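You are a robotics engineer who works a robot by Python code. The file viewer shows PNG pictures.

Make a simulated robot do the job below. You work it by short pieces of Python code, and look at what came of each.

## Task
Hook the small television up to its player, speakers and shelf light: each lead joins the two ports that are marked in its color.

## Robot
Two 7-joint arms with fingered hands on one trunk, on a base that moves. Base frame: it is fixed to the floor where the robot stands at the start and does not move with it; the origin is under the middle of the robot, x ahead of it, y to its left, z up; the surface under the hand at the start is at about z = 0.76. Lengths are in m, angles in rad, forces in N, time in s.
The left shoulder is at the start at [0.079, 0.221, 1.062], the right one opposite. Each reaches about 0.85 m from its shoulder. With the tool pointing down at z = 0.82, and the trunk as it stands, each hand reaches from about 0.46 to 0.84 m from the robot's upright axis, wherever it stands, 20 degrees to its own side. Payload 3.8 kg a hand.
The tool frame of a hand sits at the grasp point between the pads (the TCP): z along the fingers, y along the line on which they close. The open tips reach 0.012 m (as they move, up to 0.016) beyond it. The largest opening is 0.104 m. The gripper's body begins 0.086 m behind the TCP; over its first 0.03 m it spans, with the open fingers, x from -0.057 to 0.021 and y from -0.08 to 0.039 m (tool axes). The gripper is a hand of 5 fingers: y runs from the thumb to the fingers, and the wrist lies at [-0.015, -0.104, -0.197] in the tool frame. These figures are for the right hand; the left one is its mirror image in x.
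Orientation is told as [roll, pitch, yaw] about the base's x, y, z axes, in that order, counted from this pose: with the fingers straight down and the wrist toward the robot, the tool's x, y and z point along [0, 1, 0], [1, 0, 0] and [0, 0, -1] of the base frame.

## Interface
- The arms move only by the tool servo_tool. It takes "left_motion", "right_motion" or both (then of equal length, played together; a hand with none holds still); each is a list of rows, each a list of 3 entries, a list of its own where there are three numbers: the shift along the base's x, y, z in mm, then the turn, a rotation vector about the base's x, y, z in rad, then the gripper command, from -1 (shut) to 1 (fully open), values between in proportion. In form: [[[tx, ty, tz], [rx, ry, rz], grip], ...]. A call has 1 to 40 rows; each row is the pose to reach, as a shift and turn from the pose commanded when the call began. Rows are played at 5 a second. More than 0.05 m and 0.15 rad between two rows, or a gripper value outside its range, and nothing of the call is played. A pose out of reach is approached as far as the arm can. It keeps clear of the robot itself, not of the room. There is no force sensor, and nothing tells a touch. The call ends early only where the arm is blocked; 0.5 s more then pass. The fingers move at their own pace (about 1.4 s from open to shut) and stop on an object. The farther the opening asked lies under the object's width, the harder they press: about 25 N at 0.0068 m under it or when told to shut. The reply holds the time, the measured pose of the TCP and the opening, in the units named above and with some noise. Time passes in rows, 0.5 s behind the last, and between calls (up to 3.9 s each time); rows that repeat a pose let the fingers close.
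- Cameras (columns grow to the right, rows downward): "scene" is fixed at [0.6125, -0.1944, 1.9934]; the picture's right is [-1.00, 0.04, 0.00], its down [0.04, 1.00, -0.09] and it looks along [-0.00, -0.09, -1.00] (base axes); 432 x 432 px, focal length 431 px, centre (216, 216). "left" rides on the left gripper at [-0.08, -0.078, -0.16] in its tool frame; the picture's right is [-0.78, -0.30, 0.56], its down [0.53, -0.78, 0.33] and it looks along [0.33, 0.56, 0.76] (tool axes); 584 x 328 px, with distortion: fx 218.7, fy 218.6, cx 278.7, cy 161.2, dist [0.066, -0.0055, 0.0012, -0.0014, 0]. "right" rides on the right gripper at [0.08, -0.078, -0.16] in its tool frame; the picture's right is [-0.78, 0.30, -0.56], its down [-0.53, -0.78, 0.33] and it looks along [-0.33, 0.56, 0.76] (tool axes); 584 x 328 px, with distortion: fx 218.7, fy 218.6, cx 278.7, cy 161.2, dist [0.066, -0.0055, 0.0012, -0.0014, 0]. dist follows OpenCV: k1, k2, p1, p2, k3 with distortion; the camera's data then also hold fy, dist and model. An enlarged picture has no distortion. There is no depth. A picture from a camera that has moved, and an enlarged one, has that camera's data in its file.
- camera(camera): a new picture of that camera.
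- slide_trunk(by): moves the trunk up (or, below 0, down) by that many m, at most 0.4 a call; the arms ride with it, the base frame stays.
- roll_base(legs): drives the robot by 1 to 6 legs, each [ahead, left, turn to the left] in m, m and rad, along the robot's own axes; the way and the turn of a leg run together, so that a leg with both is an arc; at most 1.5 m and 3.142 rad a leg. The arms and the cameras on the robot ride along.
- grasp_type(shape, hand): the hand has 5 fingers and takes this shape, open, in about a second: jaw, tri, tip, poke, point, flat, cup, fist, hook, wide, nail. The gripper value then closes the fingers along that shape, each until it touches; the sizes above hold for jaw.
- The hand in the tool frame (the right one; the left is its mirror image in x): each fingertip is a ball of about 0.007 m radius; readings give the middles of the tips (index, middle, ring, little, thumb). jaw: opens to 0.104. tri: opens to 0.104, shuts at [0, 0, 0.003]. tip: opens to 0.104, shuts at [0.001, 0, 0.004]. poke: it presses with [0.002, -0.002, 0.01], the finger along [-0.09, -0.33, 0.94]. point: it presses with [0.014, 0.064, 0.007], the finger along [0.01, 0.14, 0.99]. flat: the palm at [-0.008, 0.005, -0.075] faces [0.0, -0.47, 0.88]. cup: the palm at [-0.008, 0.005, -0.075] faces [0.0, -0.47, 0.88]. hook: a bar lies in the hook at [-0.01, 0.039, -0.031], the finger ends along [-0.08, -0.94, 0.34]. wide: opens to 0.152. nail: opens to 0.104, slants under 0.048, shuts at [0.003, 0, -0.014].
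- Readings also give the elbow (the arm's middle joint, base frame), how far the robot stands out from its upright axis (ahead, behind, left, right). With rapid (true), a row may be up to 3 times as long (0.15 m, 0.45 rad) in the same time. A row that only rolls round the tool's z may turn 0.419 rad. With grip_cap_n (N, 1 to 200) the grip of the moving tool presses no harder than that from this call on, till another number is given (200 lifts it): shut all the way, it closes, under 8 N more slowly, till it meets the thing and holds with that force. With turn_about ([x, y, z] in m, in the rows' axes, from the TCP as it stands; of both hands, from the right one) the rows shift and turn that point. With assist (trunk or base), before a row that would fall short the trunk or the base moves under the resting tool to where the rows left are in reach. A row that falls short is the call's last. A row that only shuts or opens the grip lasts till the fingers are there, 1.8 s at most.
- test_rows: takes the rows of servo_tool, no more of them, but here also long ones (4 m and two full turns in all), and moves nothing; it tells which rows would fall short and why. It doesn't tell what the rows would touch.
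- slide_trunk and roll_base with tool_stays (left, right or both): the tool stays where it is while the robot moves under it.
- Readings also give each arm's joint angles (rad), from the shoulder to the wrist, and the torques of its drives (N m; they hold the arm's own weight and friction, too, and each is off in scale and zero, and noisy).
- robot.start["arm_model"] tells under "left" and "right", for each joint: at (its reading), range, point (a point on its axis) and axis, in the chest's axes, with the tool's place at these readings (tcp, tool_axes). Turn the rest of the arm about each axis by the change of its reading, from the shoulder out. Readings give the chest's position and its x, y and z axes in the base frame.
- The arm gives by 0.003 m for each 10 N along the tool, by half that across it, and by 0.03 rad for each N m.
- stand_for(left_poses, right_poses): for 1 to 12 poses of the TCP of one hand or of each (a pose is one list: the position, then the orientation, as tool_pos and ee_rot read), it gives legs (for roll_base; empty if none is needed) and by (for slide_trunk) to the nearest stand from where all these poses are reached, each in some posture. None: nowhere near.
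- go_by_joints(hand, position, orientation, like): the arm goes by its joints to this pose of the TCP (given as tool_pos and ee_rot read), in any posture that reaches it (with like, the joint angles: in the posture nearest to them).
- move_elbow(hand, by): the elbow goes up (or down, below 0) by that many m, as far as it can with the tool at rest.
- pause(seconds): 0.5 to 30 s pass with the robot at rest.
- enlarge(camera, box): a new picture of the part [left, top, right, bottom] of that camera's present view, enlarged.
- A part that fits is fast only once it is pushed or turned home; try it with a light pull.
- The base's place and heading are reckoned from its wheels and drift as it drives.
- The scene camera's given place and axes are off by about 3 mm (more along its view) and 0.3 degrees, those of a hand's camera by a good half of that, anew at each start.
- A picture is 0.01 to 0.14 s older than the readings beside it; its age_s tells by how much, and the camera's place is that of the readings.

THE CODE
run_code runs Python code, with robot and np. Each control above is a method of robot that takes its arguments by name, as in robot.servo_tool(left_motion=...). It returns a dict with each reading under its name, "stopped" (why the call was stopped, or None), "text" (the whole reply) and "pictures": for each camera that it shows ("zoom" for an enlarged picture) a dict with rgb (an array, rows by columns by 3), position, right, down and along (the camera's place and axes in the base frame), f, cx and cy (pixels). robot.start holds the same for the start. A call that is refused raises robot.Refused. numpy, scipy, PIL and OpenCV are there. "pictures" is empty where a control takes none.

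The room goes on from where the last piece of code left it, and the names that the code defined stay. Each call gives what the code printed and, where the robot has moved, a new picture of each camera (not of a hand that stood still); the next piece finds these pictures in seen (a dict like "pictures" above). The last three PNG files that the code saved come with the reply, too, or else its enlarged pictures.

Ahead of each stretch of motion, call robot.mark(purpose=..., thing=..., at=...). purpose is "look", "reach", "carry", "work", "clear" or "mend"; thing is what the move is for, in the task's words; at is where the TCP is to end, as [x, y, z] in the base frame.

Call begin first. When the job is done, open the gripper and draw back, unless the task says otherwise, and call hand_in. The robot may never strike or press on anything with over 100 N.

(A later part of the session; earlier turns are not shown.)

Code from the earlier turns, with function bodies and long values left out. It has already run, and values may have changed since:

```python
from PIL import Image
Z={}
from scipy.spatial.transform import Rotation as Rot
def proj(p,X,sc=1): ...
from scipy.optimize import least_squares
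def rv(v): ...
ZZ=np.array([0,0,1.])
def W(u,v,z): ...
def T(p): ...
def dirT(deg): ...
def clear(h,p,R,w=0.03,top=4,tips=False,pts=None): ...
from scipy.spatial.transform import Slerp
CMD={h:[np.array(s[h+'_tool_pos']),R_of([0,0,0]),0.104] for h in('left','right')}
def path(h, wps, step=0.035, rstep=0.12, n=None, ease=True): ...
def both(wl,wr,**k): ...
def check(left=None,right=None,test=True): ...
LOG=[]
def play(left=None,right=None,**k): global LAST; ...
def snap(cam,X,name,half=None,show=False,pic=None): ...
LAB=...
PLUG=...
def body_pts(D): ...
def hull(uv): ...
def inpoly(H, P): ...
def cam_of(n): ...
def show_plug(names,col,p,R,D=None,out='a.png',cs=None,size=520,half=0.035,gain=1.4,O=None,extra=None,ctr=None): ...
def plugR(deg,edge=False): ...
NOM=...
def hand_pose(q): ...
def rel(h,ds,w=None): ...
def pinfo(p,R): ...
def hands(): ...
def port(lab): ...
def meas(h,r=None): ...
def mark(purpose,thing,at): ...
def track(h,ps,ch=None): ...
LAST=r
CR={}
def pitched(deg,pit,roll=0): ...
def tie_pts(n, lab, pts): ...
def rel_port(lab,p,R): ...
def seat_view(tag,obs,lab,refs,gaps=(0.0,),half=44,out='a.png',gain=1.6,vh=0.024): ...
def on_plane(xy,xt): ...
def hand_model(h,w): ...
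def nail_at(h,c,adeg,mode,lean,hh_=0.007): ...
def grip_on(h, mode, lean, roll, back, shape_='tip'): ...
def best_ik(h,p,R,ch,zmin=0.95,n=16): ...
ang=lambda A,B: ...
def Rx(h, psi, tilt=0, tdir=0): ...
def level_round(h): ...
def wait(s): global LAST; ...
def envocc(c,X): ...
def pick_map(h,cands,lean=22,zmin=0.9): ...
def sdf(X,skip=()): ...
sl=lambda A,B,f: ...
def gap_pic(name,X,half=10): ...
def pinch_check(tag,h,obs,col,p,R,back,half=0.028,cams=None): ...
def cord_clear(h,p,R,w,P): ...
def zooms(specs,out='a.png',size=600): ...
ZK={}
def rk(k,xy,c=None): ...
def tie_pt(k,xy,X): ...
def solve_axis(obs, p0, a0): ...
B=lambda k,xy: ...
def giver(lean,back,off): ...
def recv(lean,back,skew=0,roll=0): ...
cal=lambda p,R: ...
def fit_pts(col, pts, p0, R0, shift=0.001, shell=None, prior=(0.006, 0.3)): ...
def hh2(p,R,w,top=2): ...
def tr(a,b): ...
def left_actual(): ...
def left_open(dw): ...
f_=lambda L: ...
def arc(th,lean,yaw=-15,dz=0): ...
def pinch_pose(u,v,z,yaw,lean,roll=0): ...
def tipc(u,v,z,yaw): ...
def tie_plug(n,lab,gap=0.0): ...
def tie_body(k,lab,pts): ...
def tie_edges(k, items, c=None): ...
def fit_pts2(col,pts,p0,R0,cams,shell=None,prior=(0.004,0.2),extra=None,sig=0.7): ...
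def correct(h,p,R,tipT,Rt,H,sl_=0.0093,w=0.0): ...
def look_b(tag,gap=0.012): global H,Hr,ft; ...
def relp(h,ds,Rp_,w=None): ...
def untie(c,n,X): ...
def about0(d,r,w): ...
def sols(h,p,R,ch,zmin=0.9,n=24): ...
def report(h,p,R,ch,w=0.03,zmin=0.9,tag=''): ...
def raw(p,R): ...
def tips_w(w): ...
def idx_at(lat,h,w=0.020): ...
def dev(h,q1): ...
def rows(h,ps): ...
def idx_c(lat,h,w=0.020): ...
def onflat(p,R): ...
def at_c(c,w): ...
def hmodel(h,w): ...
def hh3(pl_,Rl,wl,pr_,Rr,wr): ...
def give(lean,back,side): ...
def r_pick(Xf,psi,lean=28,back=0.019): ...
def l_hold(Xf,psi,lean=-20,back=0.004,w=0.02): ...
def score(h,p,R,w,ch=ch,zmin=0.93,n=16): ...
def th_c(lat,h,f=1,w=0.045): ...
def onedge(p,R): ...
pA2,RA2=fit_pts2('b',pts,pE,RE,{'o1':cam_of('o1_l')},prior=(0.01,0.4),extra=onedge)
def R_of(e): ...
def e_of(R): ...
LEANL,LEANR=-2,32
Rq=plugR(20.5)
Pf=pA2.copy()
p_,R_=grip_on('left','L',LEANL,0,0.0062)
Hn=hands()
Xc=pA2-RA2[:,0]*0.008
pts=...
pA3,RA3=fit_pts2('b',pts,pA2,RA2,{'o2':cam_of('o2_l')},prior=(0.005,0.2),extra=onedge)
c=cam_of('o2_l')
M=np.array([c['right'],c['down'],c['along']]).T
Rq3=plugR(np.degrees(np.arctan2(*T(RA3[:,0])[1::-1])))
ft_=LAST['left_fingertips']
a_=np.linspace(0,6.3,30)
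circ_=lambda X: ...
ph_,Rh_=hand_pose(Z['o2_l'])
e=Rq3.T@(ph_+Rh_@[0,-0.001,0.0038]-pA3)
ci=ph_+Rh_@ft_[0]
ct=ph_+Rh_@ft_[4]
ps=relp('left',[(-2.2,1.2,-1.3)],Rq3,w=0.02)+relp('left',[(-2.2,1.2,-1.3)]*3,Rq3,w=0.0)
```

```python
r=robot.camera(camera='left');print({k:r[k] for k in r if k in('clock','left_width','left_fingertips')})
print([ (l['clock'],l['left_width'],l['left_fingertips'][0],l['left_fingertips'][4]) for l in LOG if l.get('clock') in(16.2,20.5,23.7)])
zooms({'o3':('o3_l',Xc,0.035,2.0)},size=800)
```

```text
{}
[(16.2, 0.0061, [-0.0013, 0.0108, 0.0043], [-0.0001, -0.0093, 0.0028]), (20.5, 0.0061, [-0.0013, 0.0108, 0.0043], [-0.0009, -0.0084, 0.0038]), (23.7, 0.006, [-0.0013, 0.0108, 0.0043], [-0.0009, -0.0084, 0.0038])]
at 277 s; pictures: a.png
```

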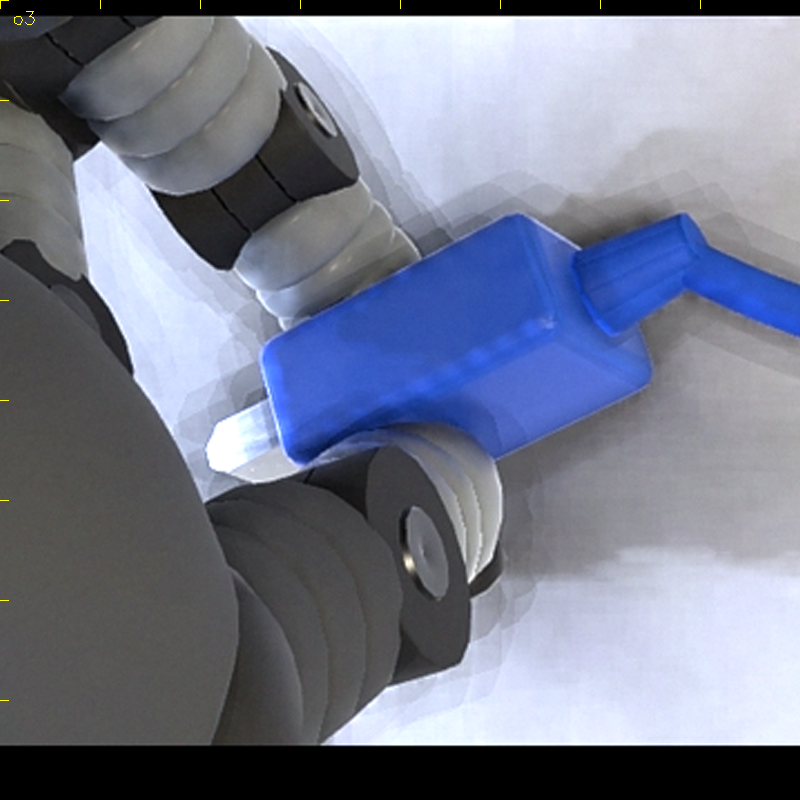

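```python
PH=W(0.58,0.03,0.95);RH=pitched(0,0,52)
pl_,Rl=give(LEANL,0.006,1);pr_,Rr=recv(LEANR,0.02)
pLH,RLH=PH+RH@pl_,RH@Rl;pRH,RRH=PH+RH@pr_,RH@Rr
p0_,R0_,_=CMD['left'];S_=Slerp([0,1],Rot.from_matrix([R0_,RLH]))
wl=[(p0_+ZZ*0.025-dirT(20)*0.005,R0_,0),(W(0.70,0.125,0.85),S_(0.25).as_matrix(),0),(W(0.62,0.09,0.925),S_(0.7).as_matrix(),0),(pLH,RLH,0)]
pre=pRH-RRH[:,2]*0.035-RH[:,0]*0.012
S2=Slerp([0,1],Rot.from_matrix([CMD['right'][1],RRH]))
wr=[(W(0.52,-0.17,0.975),S2(0.5).as_matrix(),0.034),(pre,RRH,0.036)]
L_,R2=both(wl,wr,step=0.028,rstep=0.1)
check(L_,R2);o=track('left',L_);print([(x[0],x[3].tolist()) for x in o[::3]]);o=track('right',R2);print([(x[0],x[3].tolist()) for x in o[::3]])
```

```text
left 14 rows; min clear ((30, 'table', 'index'), 0)
right 14 rows; min clear ((86, 'lens', 'ttip'), 13)
hands apart 27
every row is in reach
left fingertips at the last pose, as now bent (base frame): [[0.562, -0.118, 0.957], [0.584, -0.076, 0.996], [0.602, -0.074, 0.998], [0.614, -0.073, 1.002], [0.567, -0.102, 0.946]]
right fingertips at the last pose, as now bent (base frame): [[0.518, -0.113, 0.981], [0.488, -0.155, 0.997], [0.493, -0.171, 1.004], [0.497, -0.182, 1.011], [0.514, -0.129, 0.961]]
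left track: unreachable [] min margin 0.49 max jump 0.12 min clear (30, 'table', 'index') end elbow [0.33 0.41 0.97] q [ 0.52  1.2  -0.12  1.89  2.37 -1.07 -1.07]
[(np.float64(0.8), [0.42, 0.33, 0.99]), (np.float64(0.77), [0.4, 0.36, 0.99]), (np.float64(0.76), [0.36, 0.39, 0.98]), (np.float64(0.67), [0.33, 0.41, 0.97]), (np.float64(0.53), [0.33, 0.41, 0.97])]
right track: unreachable [] min margin 0.21 max jump 0.26 min clear (86, 'lens', 'ttip') end elbow [ 0.24 -0.46  0.98] q [ 1.45  0.6  -1.39  1.98  2.56 -0.11 -1.6 ]
[(np.float64(0.52), [0.18, -0.52, 1.09]), (np.float64(0.35), [0.18, -0.52, 1.09]), (np.float64(0.3), [0.19, -0.51, 1.06]), (np.float64(0.25), [0.21, -0.5, 1.04]), (np.float64(0.54), [0.23, -0.47, 0.98])]
at 277 s; pictures: scene
```

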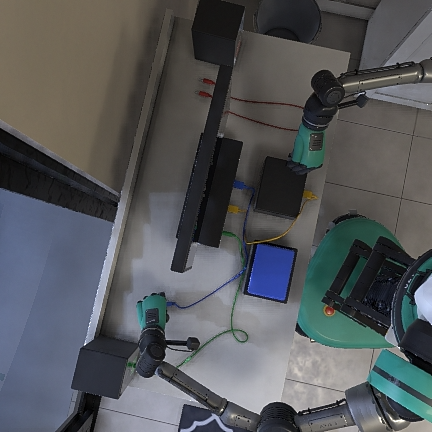

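```python
PH=W(0.585,0.035,0.95);RH=pitched(6,0,48)
pLH,RLH=PH+RH@pl_,RH@Rl;pRH,RRH=PH+RH@pr_,RH@Rr
S_=Slerp([0,1],Rot.from_matrix([R0_,RLH]))
wl=[(p0_+ZZ*0.025-dirT(20)*0.005,R0_,0),(W(0.70,0.125,0.85),S_(0.25).as_matrix(),0),(W(0.625,0.09,0.925),S_(0.7).as_matrix(),0),(pLH,RLH,0)]
pre=pRH-RRH[:,2]*0.035-RH[:,0]*0.010
S2=Slerp([0,1],Rot.from_matrix([CMD['right'][1],RRH]))
wr=[(W(0.53,-0.17,0.975),S2(0.5).as_matrix(),0.034),(pre,RRH,0.036)]
L_,R2=both(wl,wr,step=0.025,rstep=0.09)
check(L_,R2,test=False);o=track('left',L_);o2=track('right',R2)
if min(x[0] for x in o+o2)>0.15:
    mark('carry','blue lead plug to the hand-over',pLH)
    play(L_,R2)
    snap('left',PH-RH[:,0]*0.012,'o4_l',half=36);snap('right',PH-RH[:,0]*0.012,'o4_r',half=36);snap('scene',PH,'o4_s',half=24)
    show_plug(['o4_l','o4_r','o4_s'],'b',PH,RH,out='b.png',size=600,gain=1.6,half=0.04)
```

```text
left 16 rows; min clear ((28, 'table', 'index'), 0)
right 16 rows; min clear ((88, 'lens', 'ttip'), 15)
hands apart 25
left track: unreachable [] min margin 0.47 max jump 0.12 min clear (28, 'table', 'index') end elbow [0.31 0.42 0.96] q [ 0.29  1.19  0.07  1.95  2.39 -0.95 -1.09]
right track: unreachable [] min margin 0.15 max jump 0.22 min clear (88, 'lens', 'ttip') end elbow [ 0.25 -0.45  0.98] q [ 1.45  0.54 -1.32  1.86  2.4  -0.32 -1.46]
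at 277 s; pictures: none, as the robot has not moved
```

```python
best=None
for uu,vv,zz,f in[(0.53,-0.17,0.975,0.5),(0.52,-0.15,0.975,0.35),(0.50,-0.15,0.99,0.5),(0.55,-0.17,0.99,0.5),(0.53,-0.13,0.99,0.4),(0.53,-0.17,0.975,0.7),(0.5,-0.12,1.0,0.6)]:
    wr=[(W(uu,vv,zz),S2(f).as_matrix(),0.034),(pre,RRH,0.036)]
    La,Rb=both(wl,wr,step=0.025,rstep=0.09);o2=track('right',Rb);m=min(x[0] for x in o2)
    if best is None or m>best[0]:best=(m,La,Rb)
_,L_,R2=best;check(L_,R2)
```

```text
right track: unreachable [] min margin 0.15 max jump 0.22 min clear (88, 'lens', 'ttip') end elbow [ 0.25 -0.45  0.98] q [ 1.45  0.54 -1.32  1.86  2.4  -0.32 -1.46]
right track: unreachable [] min margin 0.18 max jump 0.19 min clear (88, 'lens', 'ttip') end elbow [ 0.25 -0.45  0.98] q [ 1.45  0.54 -1.32  1.86  2.4  -0.32 -1.46]
right track: unreachable [] min margin 0.13 max jump 0.22 min clear (88, 'lens', 'ttip') end elbow [ 0.25 -0.45  0.98] q [ 1.45  0.54 -1.32  1.86  2.4  -0.32 -1.46]
right track: unreachable [] min margin 0.16 max jump 0.21 min clear (88, 'lens', 'ttip') end elbow [ 0.25 -0.45  0.98] q [ 1.45  0.54 -1.32  1.86  2.4  -0.32 -1.46]
right track: unreachable [] min margin 0.22 max jump 0.19 min clear (88, 'lens', 'ttip') end elbow [ 0.25 -0.45  0.98] q [ 1.45  0.54 -1.32  1.86  2.4  -0.32 -1.46]
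right track: unreachable [] min margin 0.1 max jump 0.18 min clear (88, 'lens', 'ttip') end elbow [ 0.26 -0.46  1.  ] q [ 1.58  0.56 -1.46  1.86  2.76 -0.27 -1.75]
right track: unreachable [] min margin 0.15 max jump 0.22 min clear (88, 'lens', 'ttip') end elbow [ 0.25 -0.45  0.98] q [ 1.45  0.54 -1.32  1.86  2.4  -0.32 -1.46]
left 17 rows; min clear ((27, 'table', 'index'), 0)
right 17 rows; min clear ((88, 'lens', 'ttip'), 16)
hands apart 25
every row is in reach
left fingertips at the last pose, as now bent (base frame): [[0.569, -0.114, 0.958], [0.587, -0.068, 0.993], [0.605, -0.064, 0.995], [0.616, -0.062, 0.999], [0.572, -0.099, 0.945]]
right fingertips at the last pose, as now bent (base frame): [[0.527, -0.113, 0.982], [0.501, -0.157, 1.001], [0.509, -0.172, 1.009], [0.513, -0.182, 1.016], [0.524, -0.131, 0.963]]
at 277 s; pictures: scene
```

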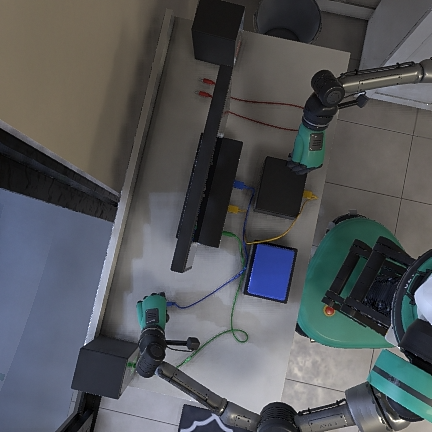

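```python
mark('carry','blue lead plug to the hand-over',pLH)
play(L_,R2)
snap('left',PH-RH[:,0]*0.012,'o4_l',half=36);snap('right',PH-RH[:,0]*0.012,'o4_r',half=36);snap('scene',PH,'o4_s',half=24)
show_plug(['o4_l','o4_r','o4_s'],'b',PH,RH,out='b.png',size=600,gain=1.6,half=0.04)
```

```text
left T [0.5794 0.0348 0.9532] err mm [ 0.5 -1.2 -0.1] rot [-0.004 -0.001  0.001] w 0.0143 q [ 0.52  1.53 -0.34  1.95  2.87 -0.79 -1.43] elb [0.31 0.44 1.05]
right T [0.5353 0.0049 0.9775] err mm [-1.8 -1.8  4. ] rot [-0.001 -0.004  0.005] w 0.0345 q [ 1.47  0.55 -1.32  1.87  2.4  -0.32 -1.44] elb [ 0.26 -0.45  0.98]
at 281 s; pictures: scene, right, left, b.png
```

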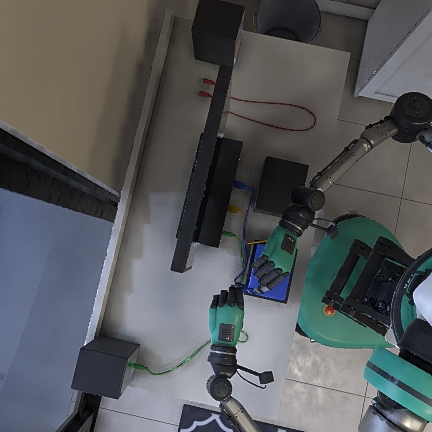

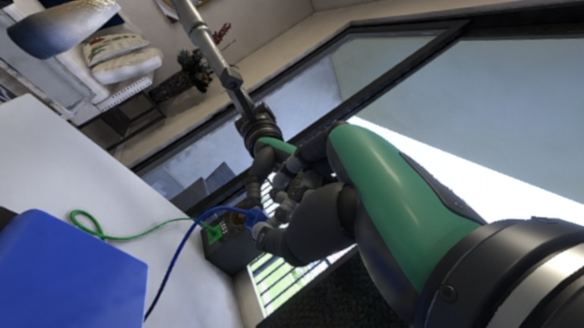

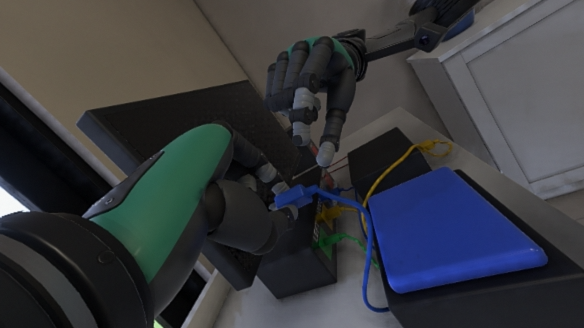

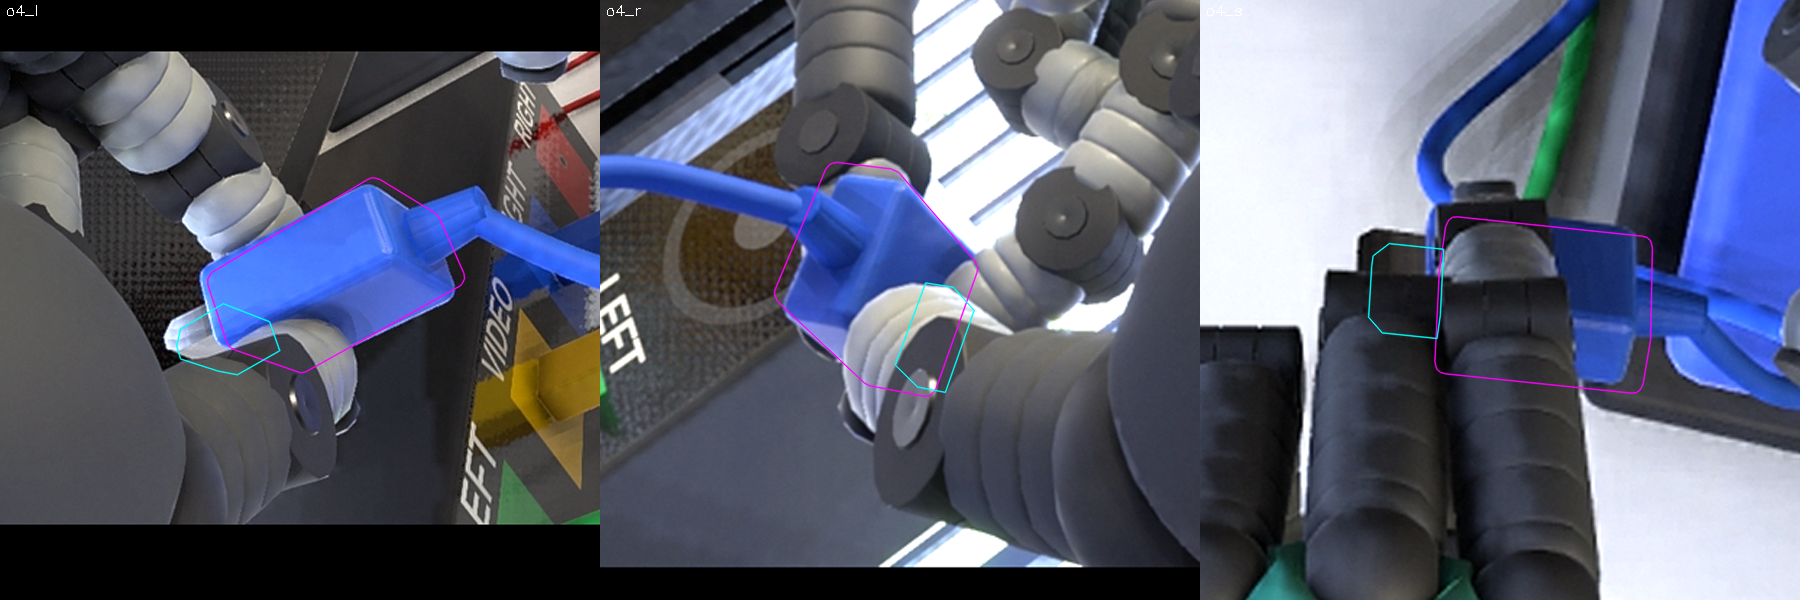

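```python
Xc=PH-RH[:,0]*0.012
zooms({'l':('o4_l',Xc,0.03,1.6),'r':('o4_r',Xc,0.03,1.6)},size=800)
H=hands();print({h:np.round(1000*T(H[h][0]-CMD[h][0]),1) for h in H});print(LAST['chest position'],LAST['trunk travel left (down, up)'])
```

```text
{'left': array([ 1.5, -1.4, -0.2]), 'right': array([-1.6, -0.2,  3.3])}
[0.0765, -0.0519, 1.0695] [-0.151, 0.306]
at 281 s; pictures: a.png
```

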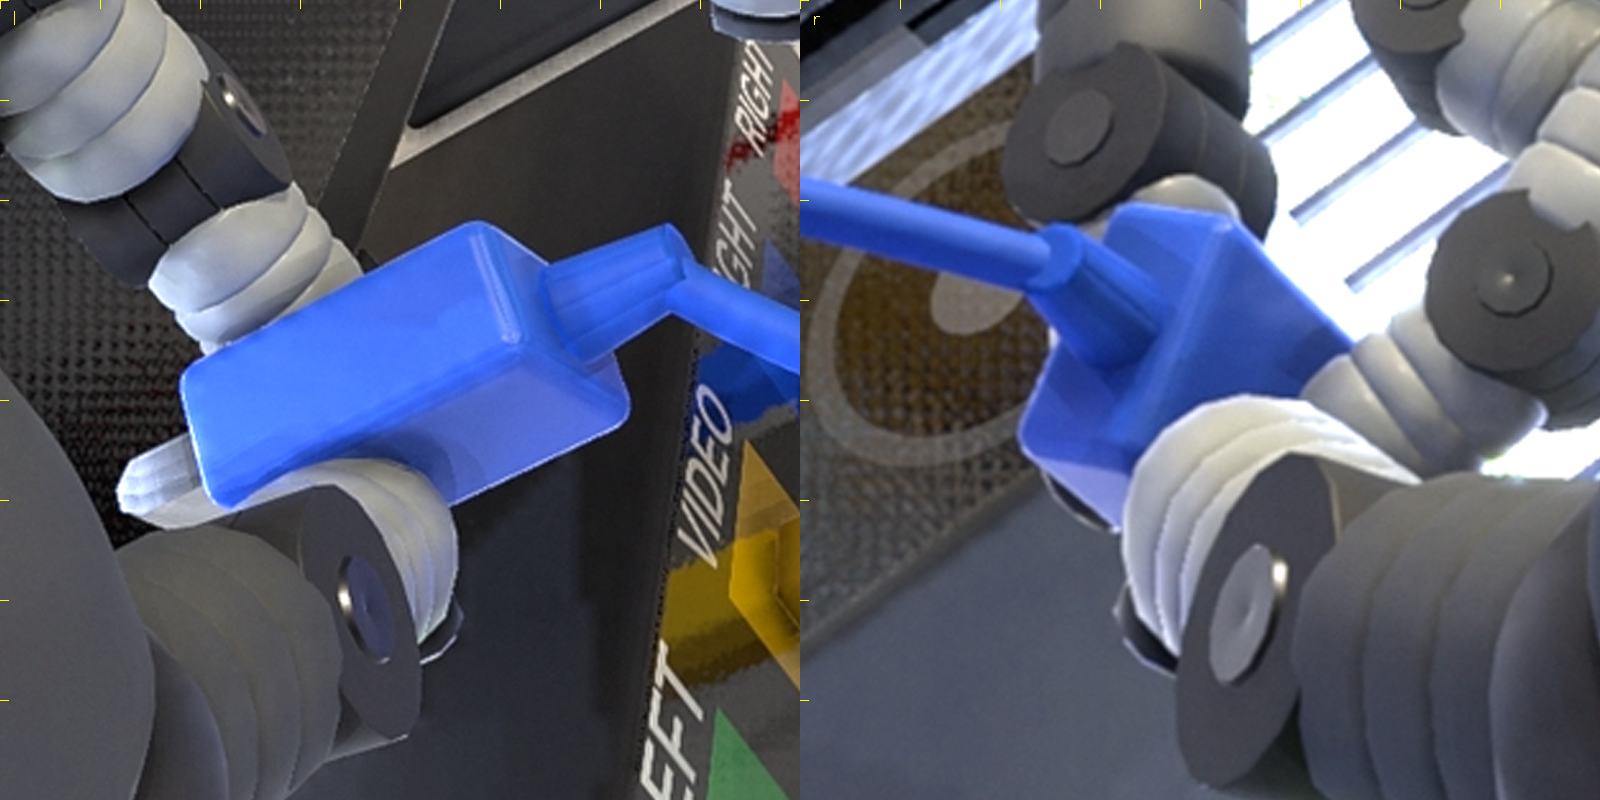

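```python
pts={'l':[(182,378),(260,334),(360,277),(420,245),(476,221),(515,241),(545,262),(618,358),(630,408),(560,451),(460,502),(215,503),(197,450)],
     'r':[(322,204),(370,206),(430,218),(480,268),(545,338),(305,232),(250,360),(220,435),(245,477),(310,522)]}
pP,RP=fit_pts('b',pts,PH,RH,shift=0.001)
print(pinfo(pP,RP),'| d',np.round(1000*RH.T@(pP-PH),1),np.round(np.degrees(Rot.from_matrix(RH.T@RP).as_rotvec()),1))
show_plug(['o4_l','o4_r','o4_s'],'b',pP,RP,out='b.png',size=600,gain=1.6,half=0.03,cs=fit_pts.cs)
for bk in(0.019,0.02,0.021):
    pr_,Rr=recv(LEANR,bk);print(bk,hh3(*H['left'],0.011,pP+RP@pr_,RP@Rr,0.034),hh3(*H['left'],0.011,pP+RP@pr_,RP@Rr,0.02))
for k in('o4_l','o4_r'):print(k,np.round(1000*RP.T@untie(fit_pts.cs[k],k,pP),1))
```

```text
res [ 1.  -0.4  1.1  0.9 -1.1 -0.2 -0.4  1.  -0.3  0.3  0.9 -0.4 -0.3  0.8  1.3  0.7  0.  -0.4  0.1 -0.9 -1.2  3.3 -0.6] shifts [-0.1   0.88  0.41 -0.04] sd [0.7  0.66 0.68] [0.5 0.6 0.7]
front [0.5865 0.0331 0.9506] yaw 4.5 pitch 2.0 roll 50.5 | d [ 1.3 -0.9  1.9] [ 2.5 -2.4  0.5]
0.019 (7.4, 'index/mid') (5.3, 'ttip/ttip')
0.02 (8.4, 'index/mid') (5.9, 'ttip/ttip')
0.021 (9.3, 'index/mid') (6.6, 'ttip/ttip')
o4_l [ 0.5 -0.3 -0.7]
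o4_r [0.1 0.2 0.4]
at 281 s; pictures: b.png
```

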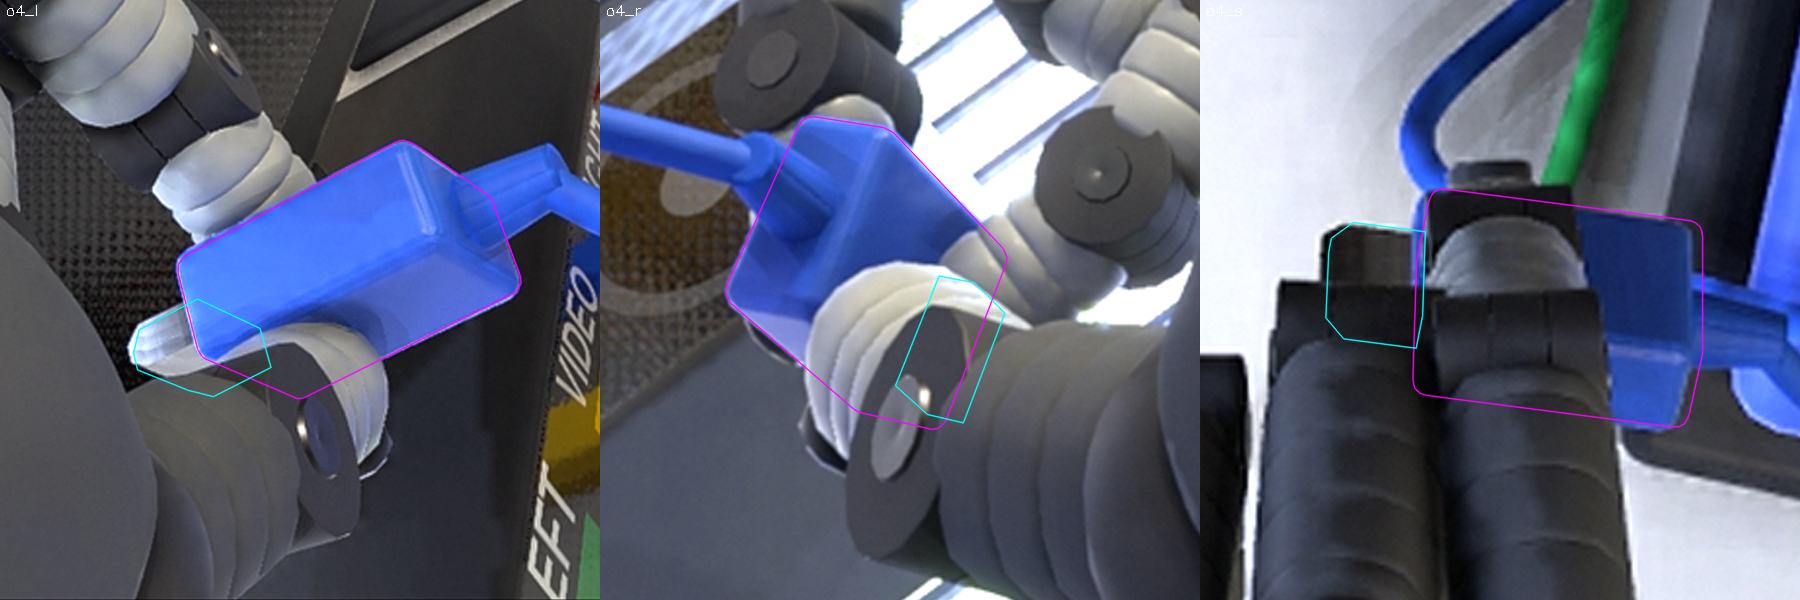

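```python
pr_,Rr=recv(LEANR,0.0195);pT,RT=pP+RP@pr_,RP@Rr
pm,Rm=meas('right');offR=H['right'][0]-pm;print(np.round(1000*T(offR),1))
ps=path('right',[(pT-offR-RT[:,2]*0.012-RP[:,0]*0.003,RT,0.036),(pT-offR,RT,0.034)],step=0.01)
print([hh3(*H['left'],0.011,p,R,w) for p,R,w in ps])
Pl,al=port('li');Rl_=plugR(LAB['li']['yaw'])
print('at light',f_(clear('right',Pl+Rl_@pr_,Rl_@Rr,0.02,4)))
mark('reach','blue lead plug in the left hand',pT)
play(right=ps)
Xc=pP-RP[:,0]*0.014
snap('left',Xc,'o5_l',half=36);snap('right',Xc,'o5_r',half=36);snap('scene',Xc,'o5_s',half=24)
zooms({'l':('o5_l',Xc,0.035,1.6),'r':('o5_r',Xc,0.035,1.6)},size=800)
```

```text
[ 0.2  1.6 -0.7]
[(21.5, 'index/itip'), (16.0, 'index/itip'), (11.8, 'index/itip'), (10.1, 'index/itip'), (8.9, 'index/mid')]
at light 10:light/ttip 11:lens/little 39:table/index 123:player/thumb
right T [0.5628 0.0301 0.9551] err mm [-2.   1.4  1. ] rot [-0.005 -0.001  0.002] w 0.033 q [ 1.34  0.42 -1.27  1.74  2.4  -0.32 -1.58] elb [ 0.26 -0.42  0.94]
at 282 s; pictures: scene, right, a.png
```

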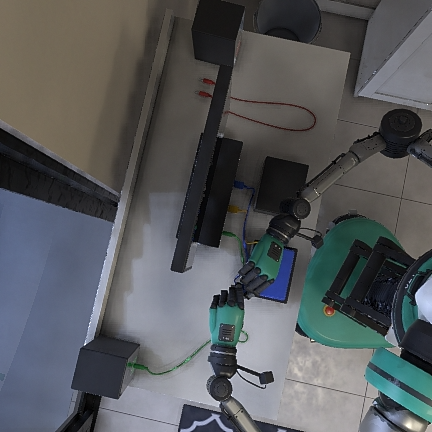

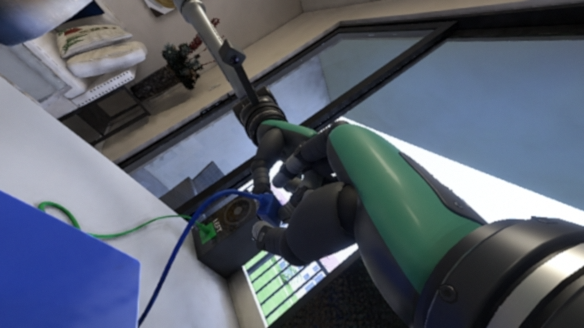

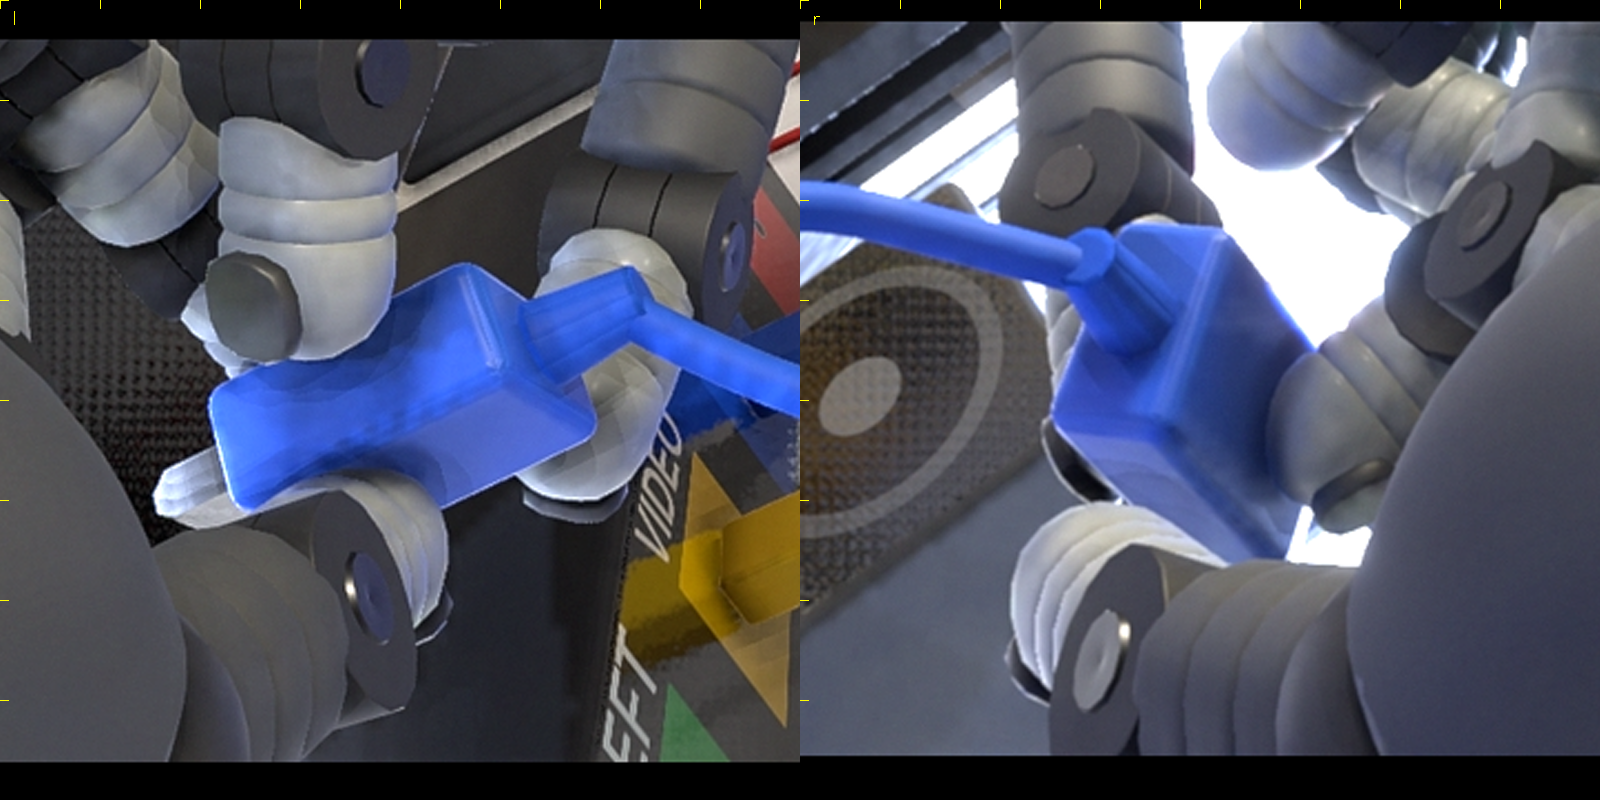

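```python
pts={'l':[(211,395),(240,375),(400,294),(466,262),(500,283),(528,301),(585,382),(597,426),(530,462),(445,507),(243,508),(226,460)],
     'r':[(330,223),(380,224),(425,228),(470,288),(512,347),(312,240),(278,340),(253,415),(300,463),(360,515),(415,555)]}
pP2,RP2=fit_pts('b',pts,pP,RP,shift=0.001)
print(pinfo(pP2,RP2));cs=fit_pts.cs
phR,RhR=hand_pose(Z['o5_r']);phR=phR+untie(cs['o5_r'],'o5_r',pP2)
ft_=LAST['right_fingertips'];ci=phR+RhR@ft_[0];ct=phR+RhR@ft_[4]
print('index',np.round(1000*RP2.T@(ci-pP2),1),'thumb',np.round(1000*RP2.T@(ct-pP2),1),'rot',np.round(np.degrees(Rot.from_matrix(RP2.T@RhR@Rr.T).as_rotvec()),1))
print('pinch',np.round(1000*RP2.T@(phR+RhR@[0,-0.002,0.0038]-pP2),1))
def circ3(X,c,r=0.007):
    d=X-c['position'];d/=np.linalg.norm(d);e1=np.cross(d,ZZ);e1/=np.linalg.norm(e1);e2=np.cross(d,e1);return np.array([X+r*(e1*np.cos(t)+e2*np.sin(t)) for t in np.linspace(0,6.3,30)])
ims=[]
for n in('o5_l','o5_r','o5_s'):
    c=cs.get(n) or cam_of(n)
    show_plug([n],'b',pP2,RP2,out='t.png',size=600,gain=1.6,half=0.035,cs=cs,extra=[(circ3(ci,c),(255,0,0),True),(circ3(ct,c),(255,0,0),True)],ctr=Xc);ims.append(np.array(Image.open('t.png')))
Image.fromarray(np.concatenate(ims,1)).save('b.png')
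import os;os.remove('t.png')
```

```text
res [ 0.1  0.9  0.8  0.6 -1.6 -0.9 -0.3 -0.2 -0.9  2.1 -0.3 -2.6 -0.9 -0.4  0.6 -1.1 -3.2  0.6 -0.   0.7 -1.3 -4.8  1. ] shifts [ 2.78 -0.34 -0.18 -0.13] sd [0.69 0.54 0.66] [0.5 0.4 0.5]
front [0.5884 0.0351 0.9517] yaw 4.9 pitch 3.7 roll 49.1
index [-22.8  26.8   3.5] thumb [-24.  -22.6   3.8] rot [ 1.2  0.7 -1.4]
pinch [-23.5   0.7   3.3]
at 282 s; pictures: b.png
```

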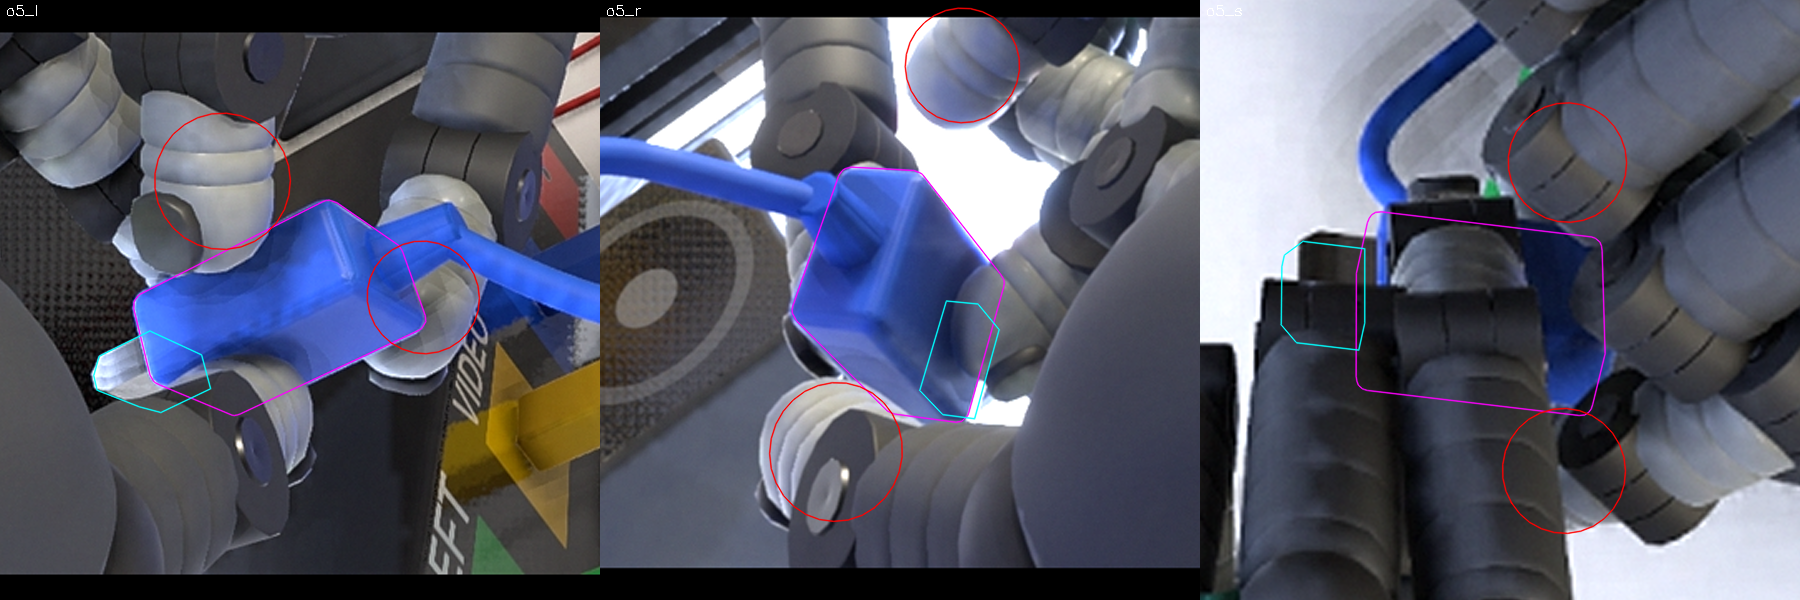

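```python
def pinch_rel(ptsL,ptsR,tipsL,p0,R0_,kL='l',kR='r',col='b',h='right'):
    # plug from the giver's camera; receiver's hand offset from its own view of the plug and its tips in the giver's view
    D=PLUG[col];cL=cam_of(ZK[kL]);cR0=cam_of(ZK[kR]);ph0,Rh0=hand_pose(Z[ZK[kR]]);ft=Z[ZK[kR]]['last'][h+'_fingertips']
    UL=np.array([CR[kL][1](*x) for x in ptsL]);UR=np.array([CR[kR][1](*x) for x in ptsR]);UT=np.array([CR[kL][1](*x) for x in tipsL])
    def un(x):
        c=dict(cR0);c['position']=cR0['position']+x[6:9]*0.003;return p0+x[:3]*0.002,R0_@rv(x[3:6]*0.1),c,ph0+x[6:9]*0.003
    def res(x):
        p,R,c,ph=un(x);B=body_pts(D)@R.T+p
        tp=np.array([ph+Rh0@ft[0],ph+Rh0@ft[4]])
        return np.r_[inpoly(hull(proj(cL,B)),UL)/0.7,inpoly(hull(proj(c,B)),UR)/0.7,((proj(cL,tp)-UT)/5).ravel(),x]
    o=least_squares(res,np.zeros(9),jac=lambda x:np.array([(res(x+1e-4*e)-res(x-1e-4*e))/2e-4 for e in np.eye(9)]).T)
    p,R,c,ph=un(o.x);print('res',np.round(o.fun,1));print('index',np.round(1000*R.T@(ph+Rh0@ft[0]-p),1),'thumb',np.round(1000*R.T@(ph+Rh0@ft[4]-p),1),'pinch',np.round(1000*R.T@(ph+Rh0@[0,-0.002,0.0038]-p),1))
    return p,R,ph,Rh0
ptsR=[(330,223),(380,224),(425,228),(470,288),(512,347),(278,340),(253,415),(300,463),(360,515),(415,555)]
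pP2,RP2,phR,RhR=pinch_rel(pts['l'],ptsR,[(307,275),(592,425)],pP,RP)
print(pinfo(pP2,RP2),'rot',np.round(np.degrees(Rot.from_matrix(RP2.T@RhR@Rr.T).as_rotvec()),1))
```

```text
res [ 0.5  1.2  0.9  0.5 -1.5 -0.3  0.6  0.2 -1.   1.8  0.5 -1.9 -1.  -0.5  0.2 -1.9 -3.7  0.3  0.6 -1.4 -5.   0.5  1.3 -2.9 -0.8 -2.6  0.1  0.3 -0.3 -0.1 -0.1
  0.3 -0.5 -0.2 -0.5]
index [-22.   27.    3.1] thumb [-23.2 -22.4   3.9] pinch [-22.7   0.9   3.2]
front [0.5865 0.0337 0.9499] yaw 5.0 pitch 3.5 roll 49.7 rot [ 0.6  0.5 -1.3]
at 282 s; pictures: none, as the robot has not moved
```

```python
play(right=relp('right',[(3.2,-0.5,-2.4)]*2,RP2,w=0.025))
snap('left',Xc,'o6_l',half=36);snap('right',Xc,'o6_r',half=36)
zooms({'l':('o6_l',Xc,0.035,1.6),'r':('o6_r',Xc,0.035,1.6)},size=800)
```

```text
right T [0.567  0.0306 0.9534] err mm [-0.9  0.2  1. ] rot [-0.005 -0.001  0.002] w 0.0241 q [ 1.34  0.41 -1.26  1.72  2.4  -0.33 -1.59] elb [ 0.27 -0.42  0.94]
at 283 s; pictures: scene, right, a.png
```

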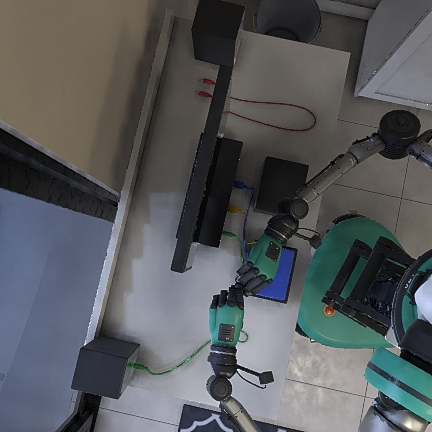

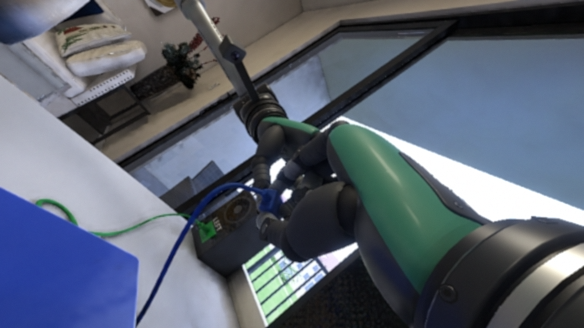

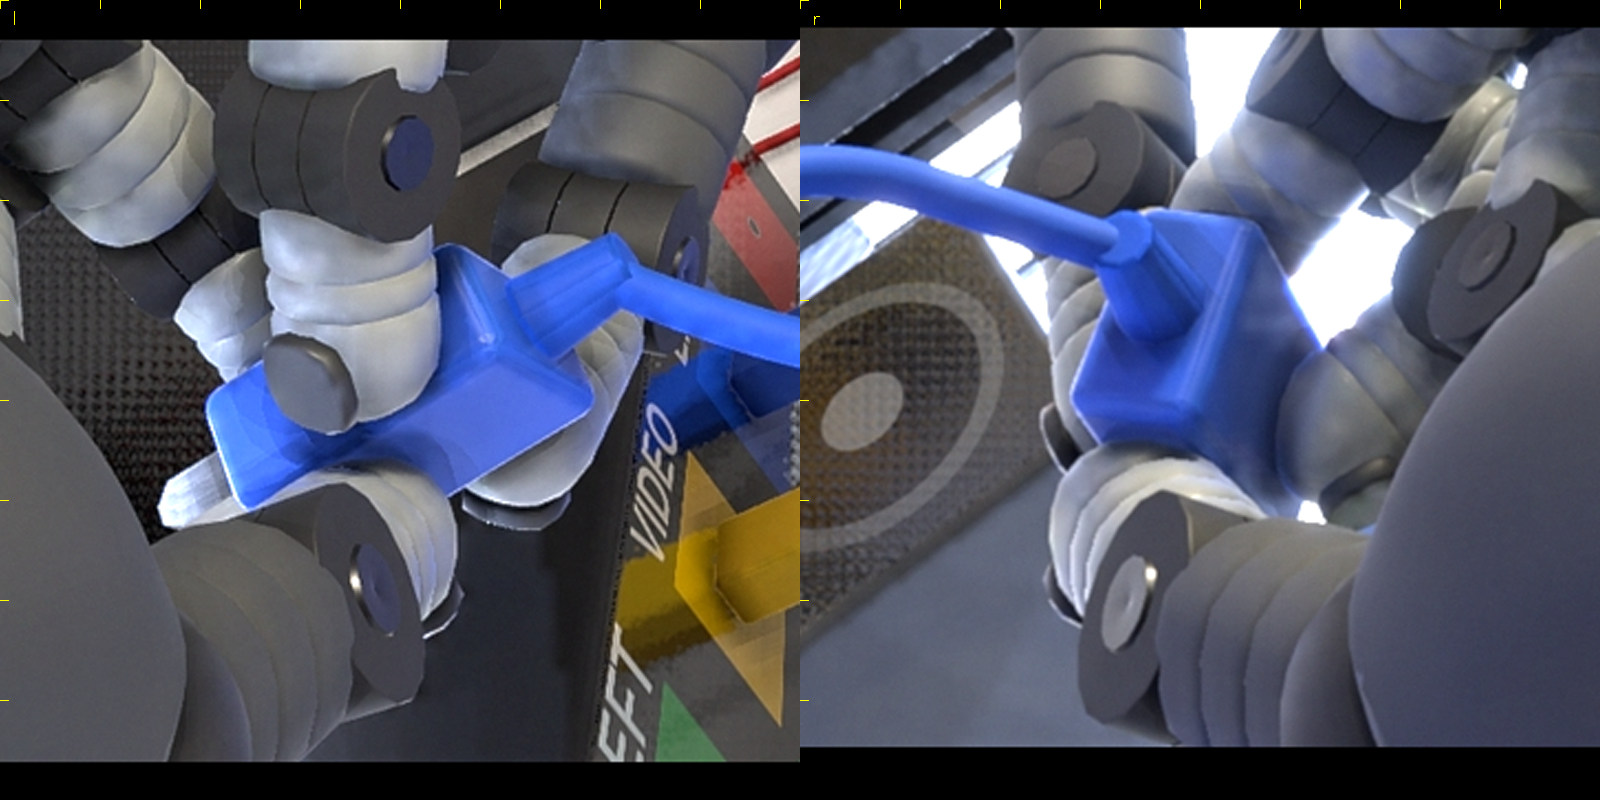

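```python
print(LAST['left_fingertips'][0],LAST['left_fingertips'][4],LAST['right_fingertips'][0],LAST['right_fingertips'][4])
ptsL=[(207,402),(232,380),(255,366),(443,244),(480,257),(510,276),(578,356),(594,402),(530,445),(455,494),(247,507),(226,455)]
ptsR=[(355,210),(400,213),(447,220),(487,278),(520,345),(297,325),(272,398),(297,440)]
pP3,RP3,phR,RhR=pinch_rel(ptsL,ptsR,[(350,337),(552,428)],pP2,RP2)
print(pinfo(pP3,RP3),'rot',np.round(np.degrees(Rot.from_matrix(RP3.T@RhR@Rr.T).as_rotvec()),1))
```

```text
[-0.0008, 0.0106, 0.0022] [-0.0018, -0.011, 0.001] [0.0011, 0.0137, 0.0026] [0.0013, -0.0168, 0.0023]
res [ 1.2  1.   0.4 -0.2 -0.3 -0.1 -0.6  0.  -0.4  1.3  0.4 -2.2 -0.3  0.3  0.1 -0.2 -1.3  0.3 -1.2  0.2  0.9 -1.4 -2.4 -1.3 -0.1 -0.2 -0.3  0.3  0.8 -0.6  0.2
  0.  -0.6]
index [-19.5  15.6  -0.5] thumb [-18.8 -14.9   0.4] pinch [-17.4  -0.   -0.4]
front [0.5864 0.0333 0.9492] yaw 6.6 pitch -2.1 roll 51.5 rot [-1.4 -4.2  2. ]
at 283 s; pictures: none, as the robot has not moved
```

```python
print([(l['clock'],l['right_width'],round(l['right_fingertips'][0][1]-l['right_fingertips'][4][1],4)) for l in LOG[-60:] if 'right_width' in l][::2])
play(right=rel('right',[(0,0,0)]*3,w=0.0),grip_cap_n=200)
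print(LAST['left_fingertips'][0],LAST['left_fingertips'][4],LAST['right_fingertips'][0],LAST['right_fingertips'][4])
snap('left',Xc,'o7_l',half=36);snap('right',Xc,'o7_r',half=36)
zooms({'l':('o7_l',Xc,0.035,1.6),'r':('o7_r',Xc,0.035,1.6)},size=800)
```

```text
[(141.8, 0.0316, 0.0468), (148.1, 0.0316, 0.0468), (150.8, 0.0316, 0.0468), (154.8, 0.0316, 0.0468), (157.0, 0.0316, 0.0468), (161.2, 0.0316, 0.0468), (163.5, 0.0316, 0.0468), (166.3, 0.0316, 0.0468), (171.5, 0.0316, 0.0468), (178.1, 0.0316, 0.0468), (183.1, 0.0316, 0.0468), (188.1, 0.0304, 0.0439), (190.3, 0.0147, 0.0306), (196.3, 0.0129, 0.0245), (222.8, 0.0131, 0.0259), (230.0, 0.0136, 0.0265), (233.8, 0.0107, 0.0243), (236.2, 0.0108, 0.025), (238.5, 0.0115, 0.0243), (240.8, 0.0114, 0.0249), (243.3, 0.0104, 0.0255), (244.8, 0.0109, 0.0245), (248.9, 0.0181, 0.0278), (251.7, 0.0288, 0.0361), (262.1, 0.0093, 0.0266), (265.1, 0.0093, 0.0266), (268.5, 0.0093, 0.0266), (273.0, 0.0093, 0.0266), (276.6, 0.0093, 0.0266), (282.2, 0.033, 0.0494)]
right T [0.5673 0.0307 0.953 ] err mm [-0.7  0.2  0.6] rot [-0.006  0.     0.004] w 0.0155 q [ 1.34  0.41 -1.26  1.72  2.4  -0.33 -1.59] elb [ 0.27 -0.42  0.94]
[-0.0008, 0.0106, 0.0022] [-0.0018, -0.011, 0.001] [0.0015, 0.0129, 0.0034] [0.0008, -0.015, 0.0022]
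at 284 s; pictures: scene, right, a.png
```

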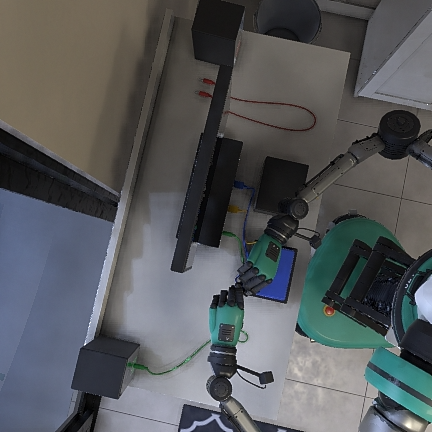

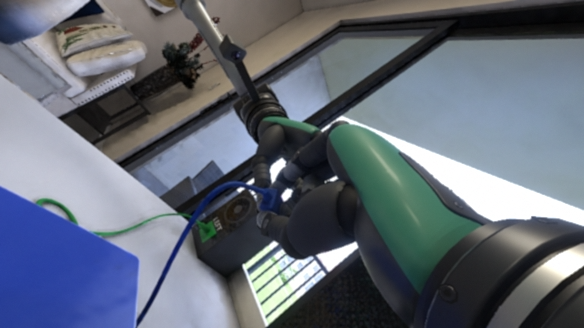

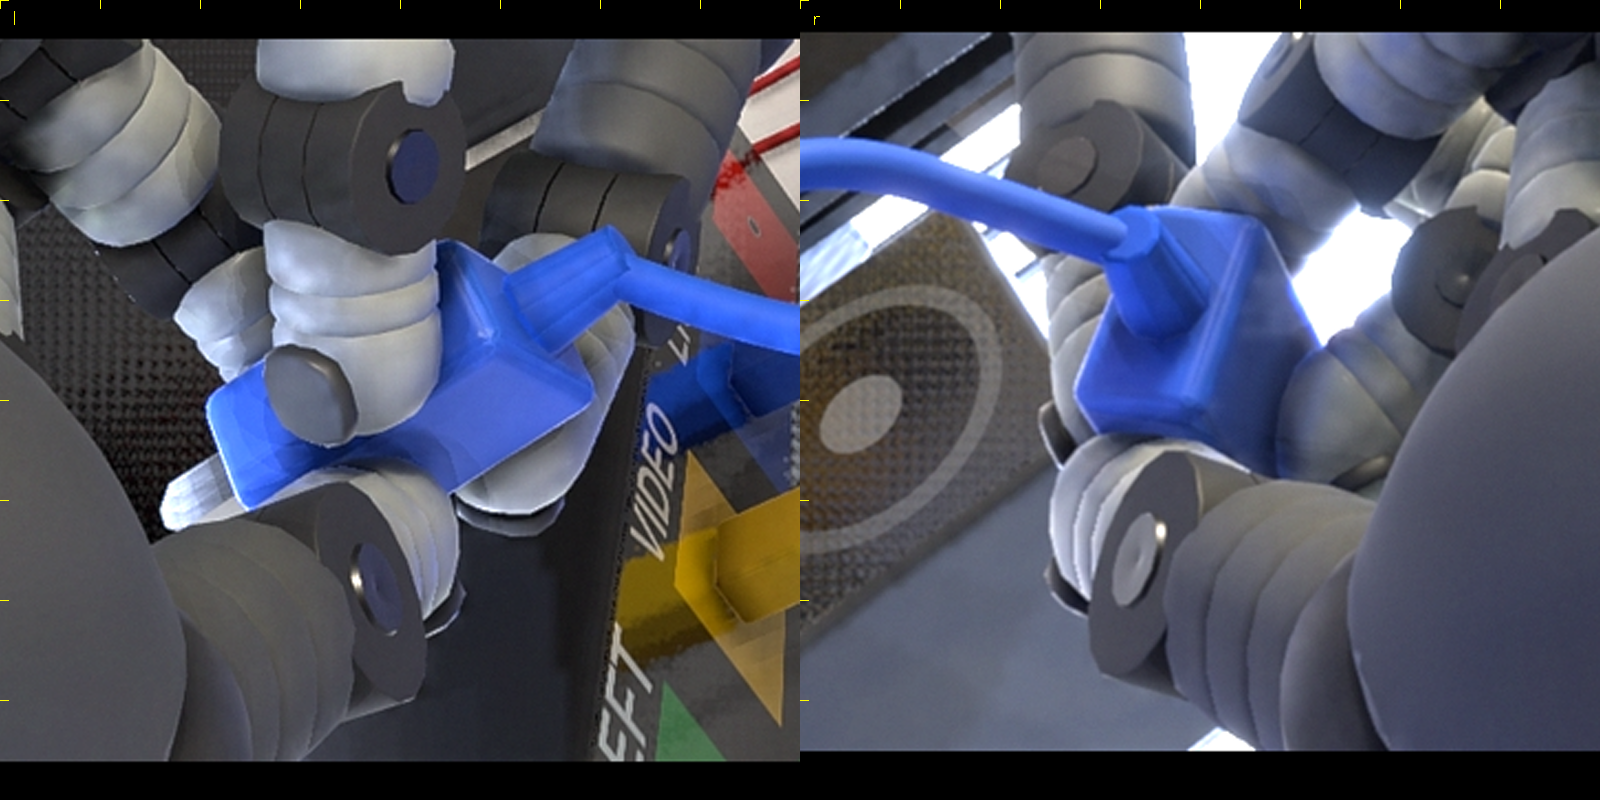

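```python
H=hands();pl0,Rl0=H['left']
for w,d in[(0.022,(1,0,0)),(0.024,(3,2,0)),(0.026,(8,12,0)),(0.028,(12,28,0))]:
    print(w,d,hh3(pl0+RP3@np.array(d)/1000,Rl0,w,*H['right'],0.017))
ps=relp('left',[(1,0,0)],RP3,w=0.024)+relp('left',[(3,3,0),(8,14,0),(12,30,0)],RP3,w=0.026)
check(left=ps)
```

```text
0.022 (1, 0, 0) (6.6, 'index/mid')
0.024 (3, 2, 0) (8.7, 'index/mid')
0.026 (8, 12, 0) (13.4, 'ttip/itip')
0.028 (12, 28, 0) (18.2, 'ttip/itip')
left 4 rows; min clear ((72, 'screen', 'little'), 0)
every row is in reach
left fingertips at the last pose, as now bent (base frame): [[0.584, -0.098, 0.982], [0.602, -0.051, 1.019], [0.62, -0.048, 1.022], [0.632, -0.045, 1.025], [0.585, -0.082, 0.968]]
at 284 s; pictures: scene
```

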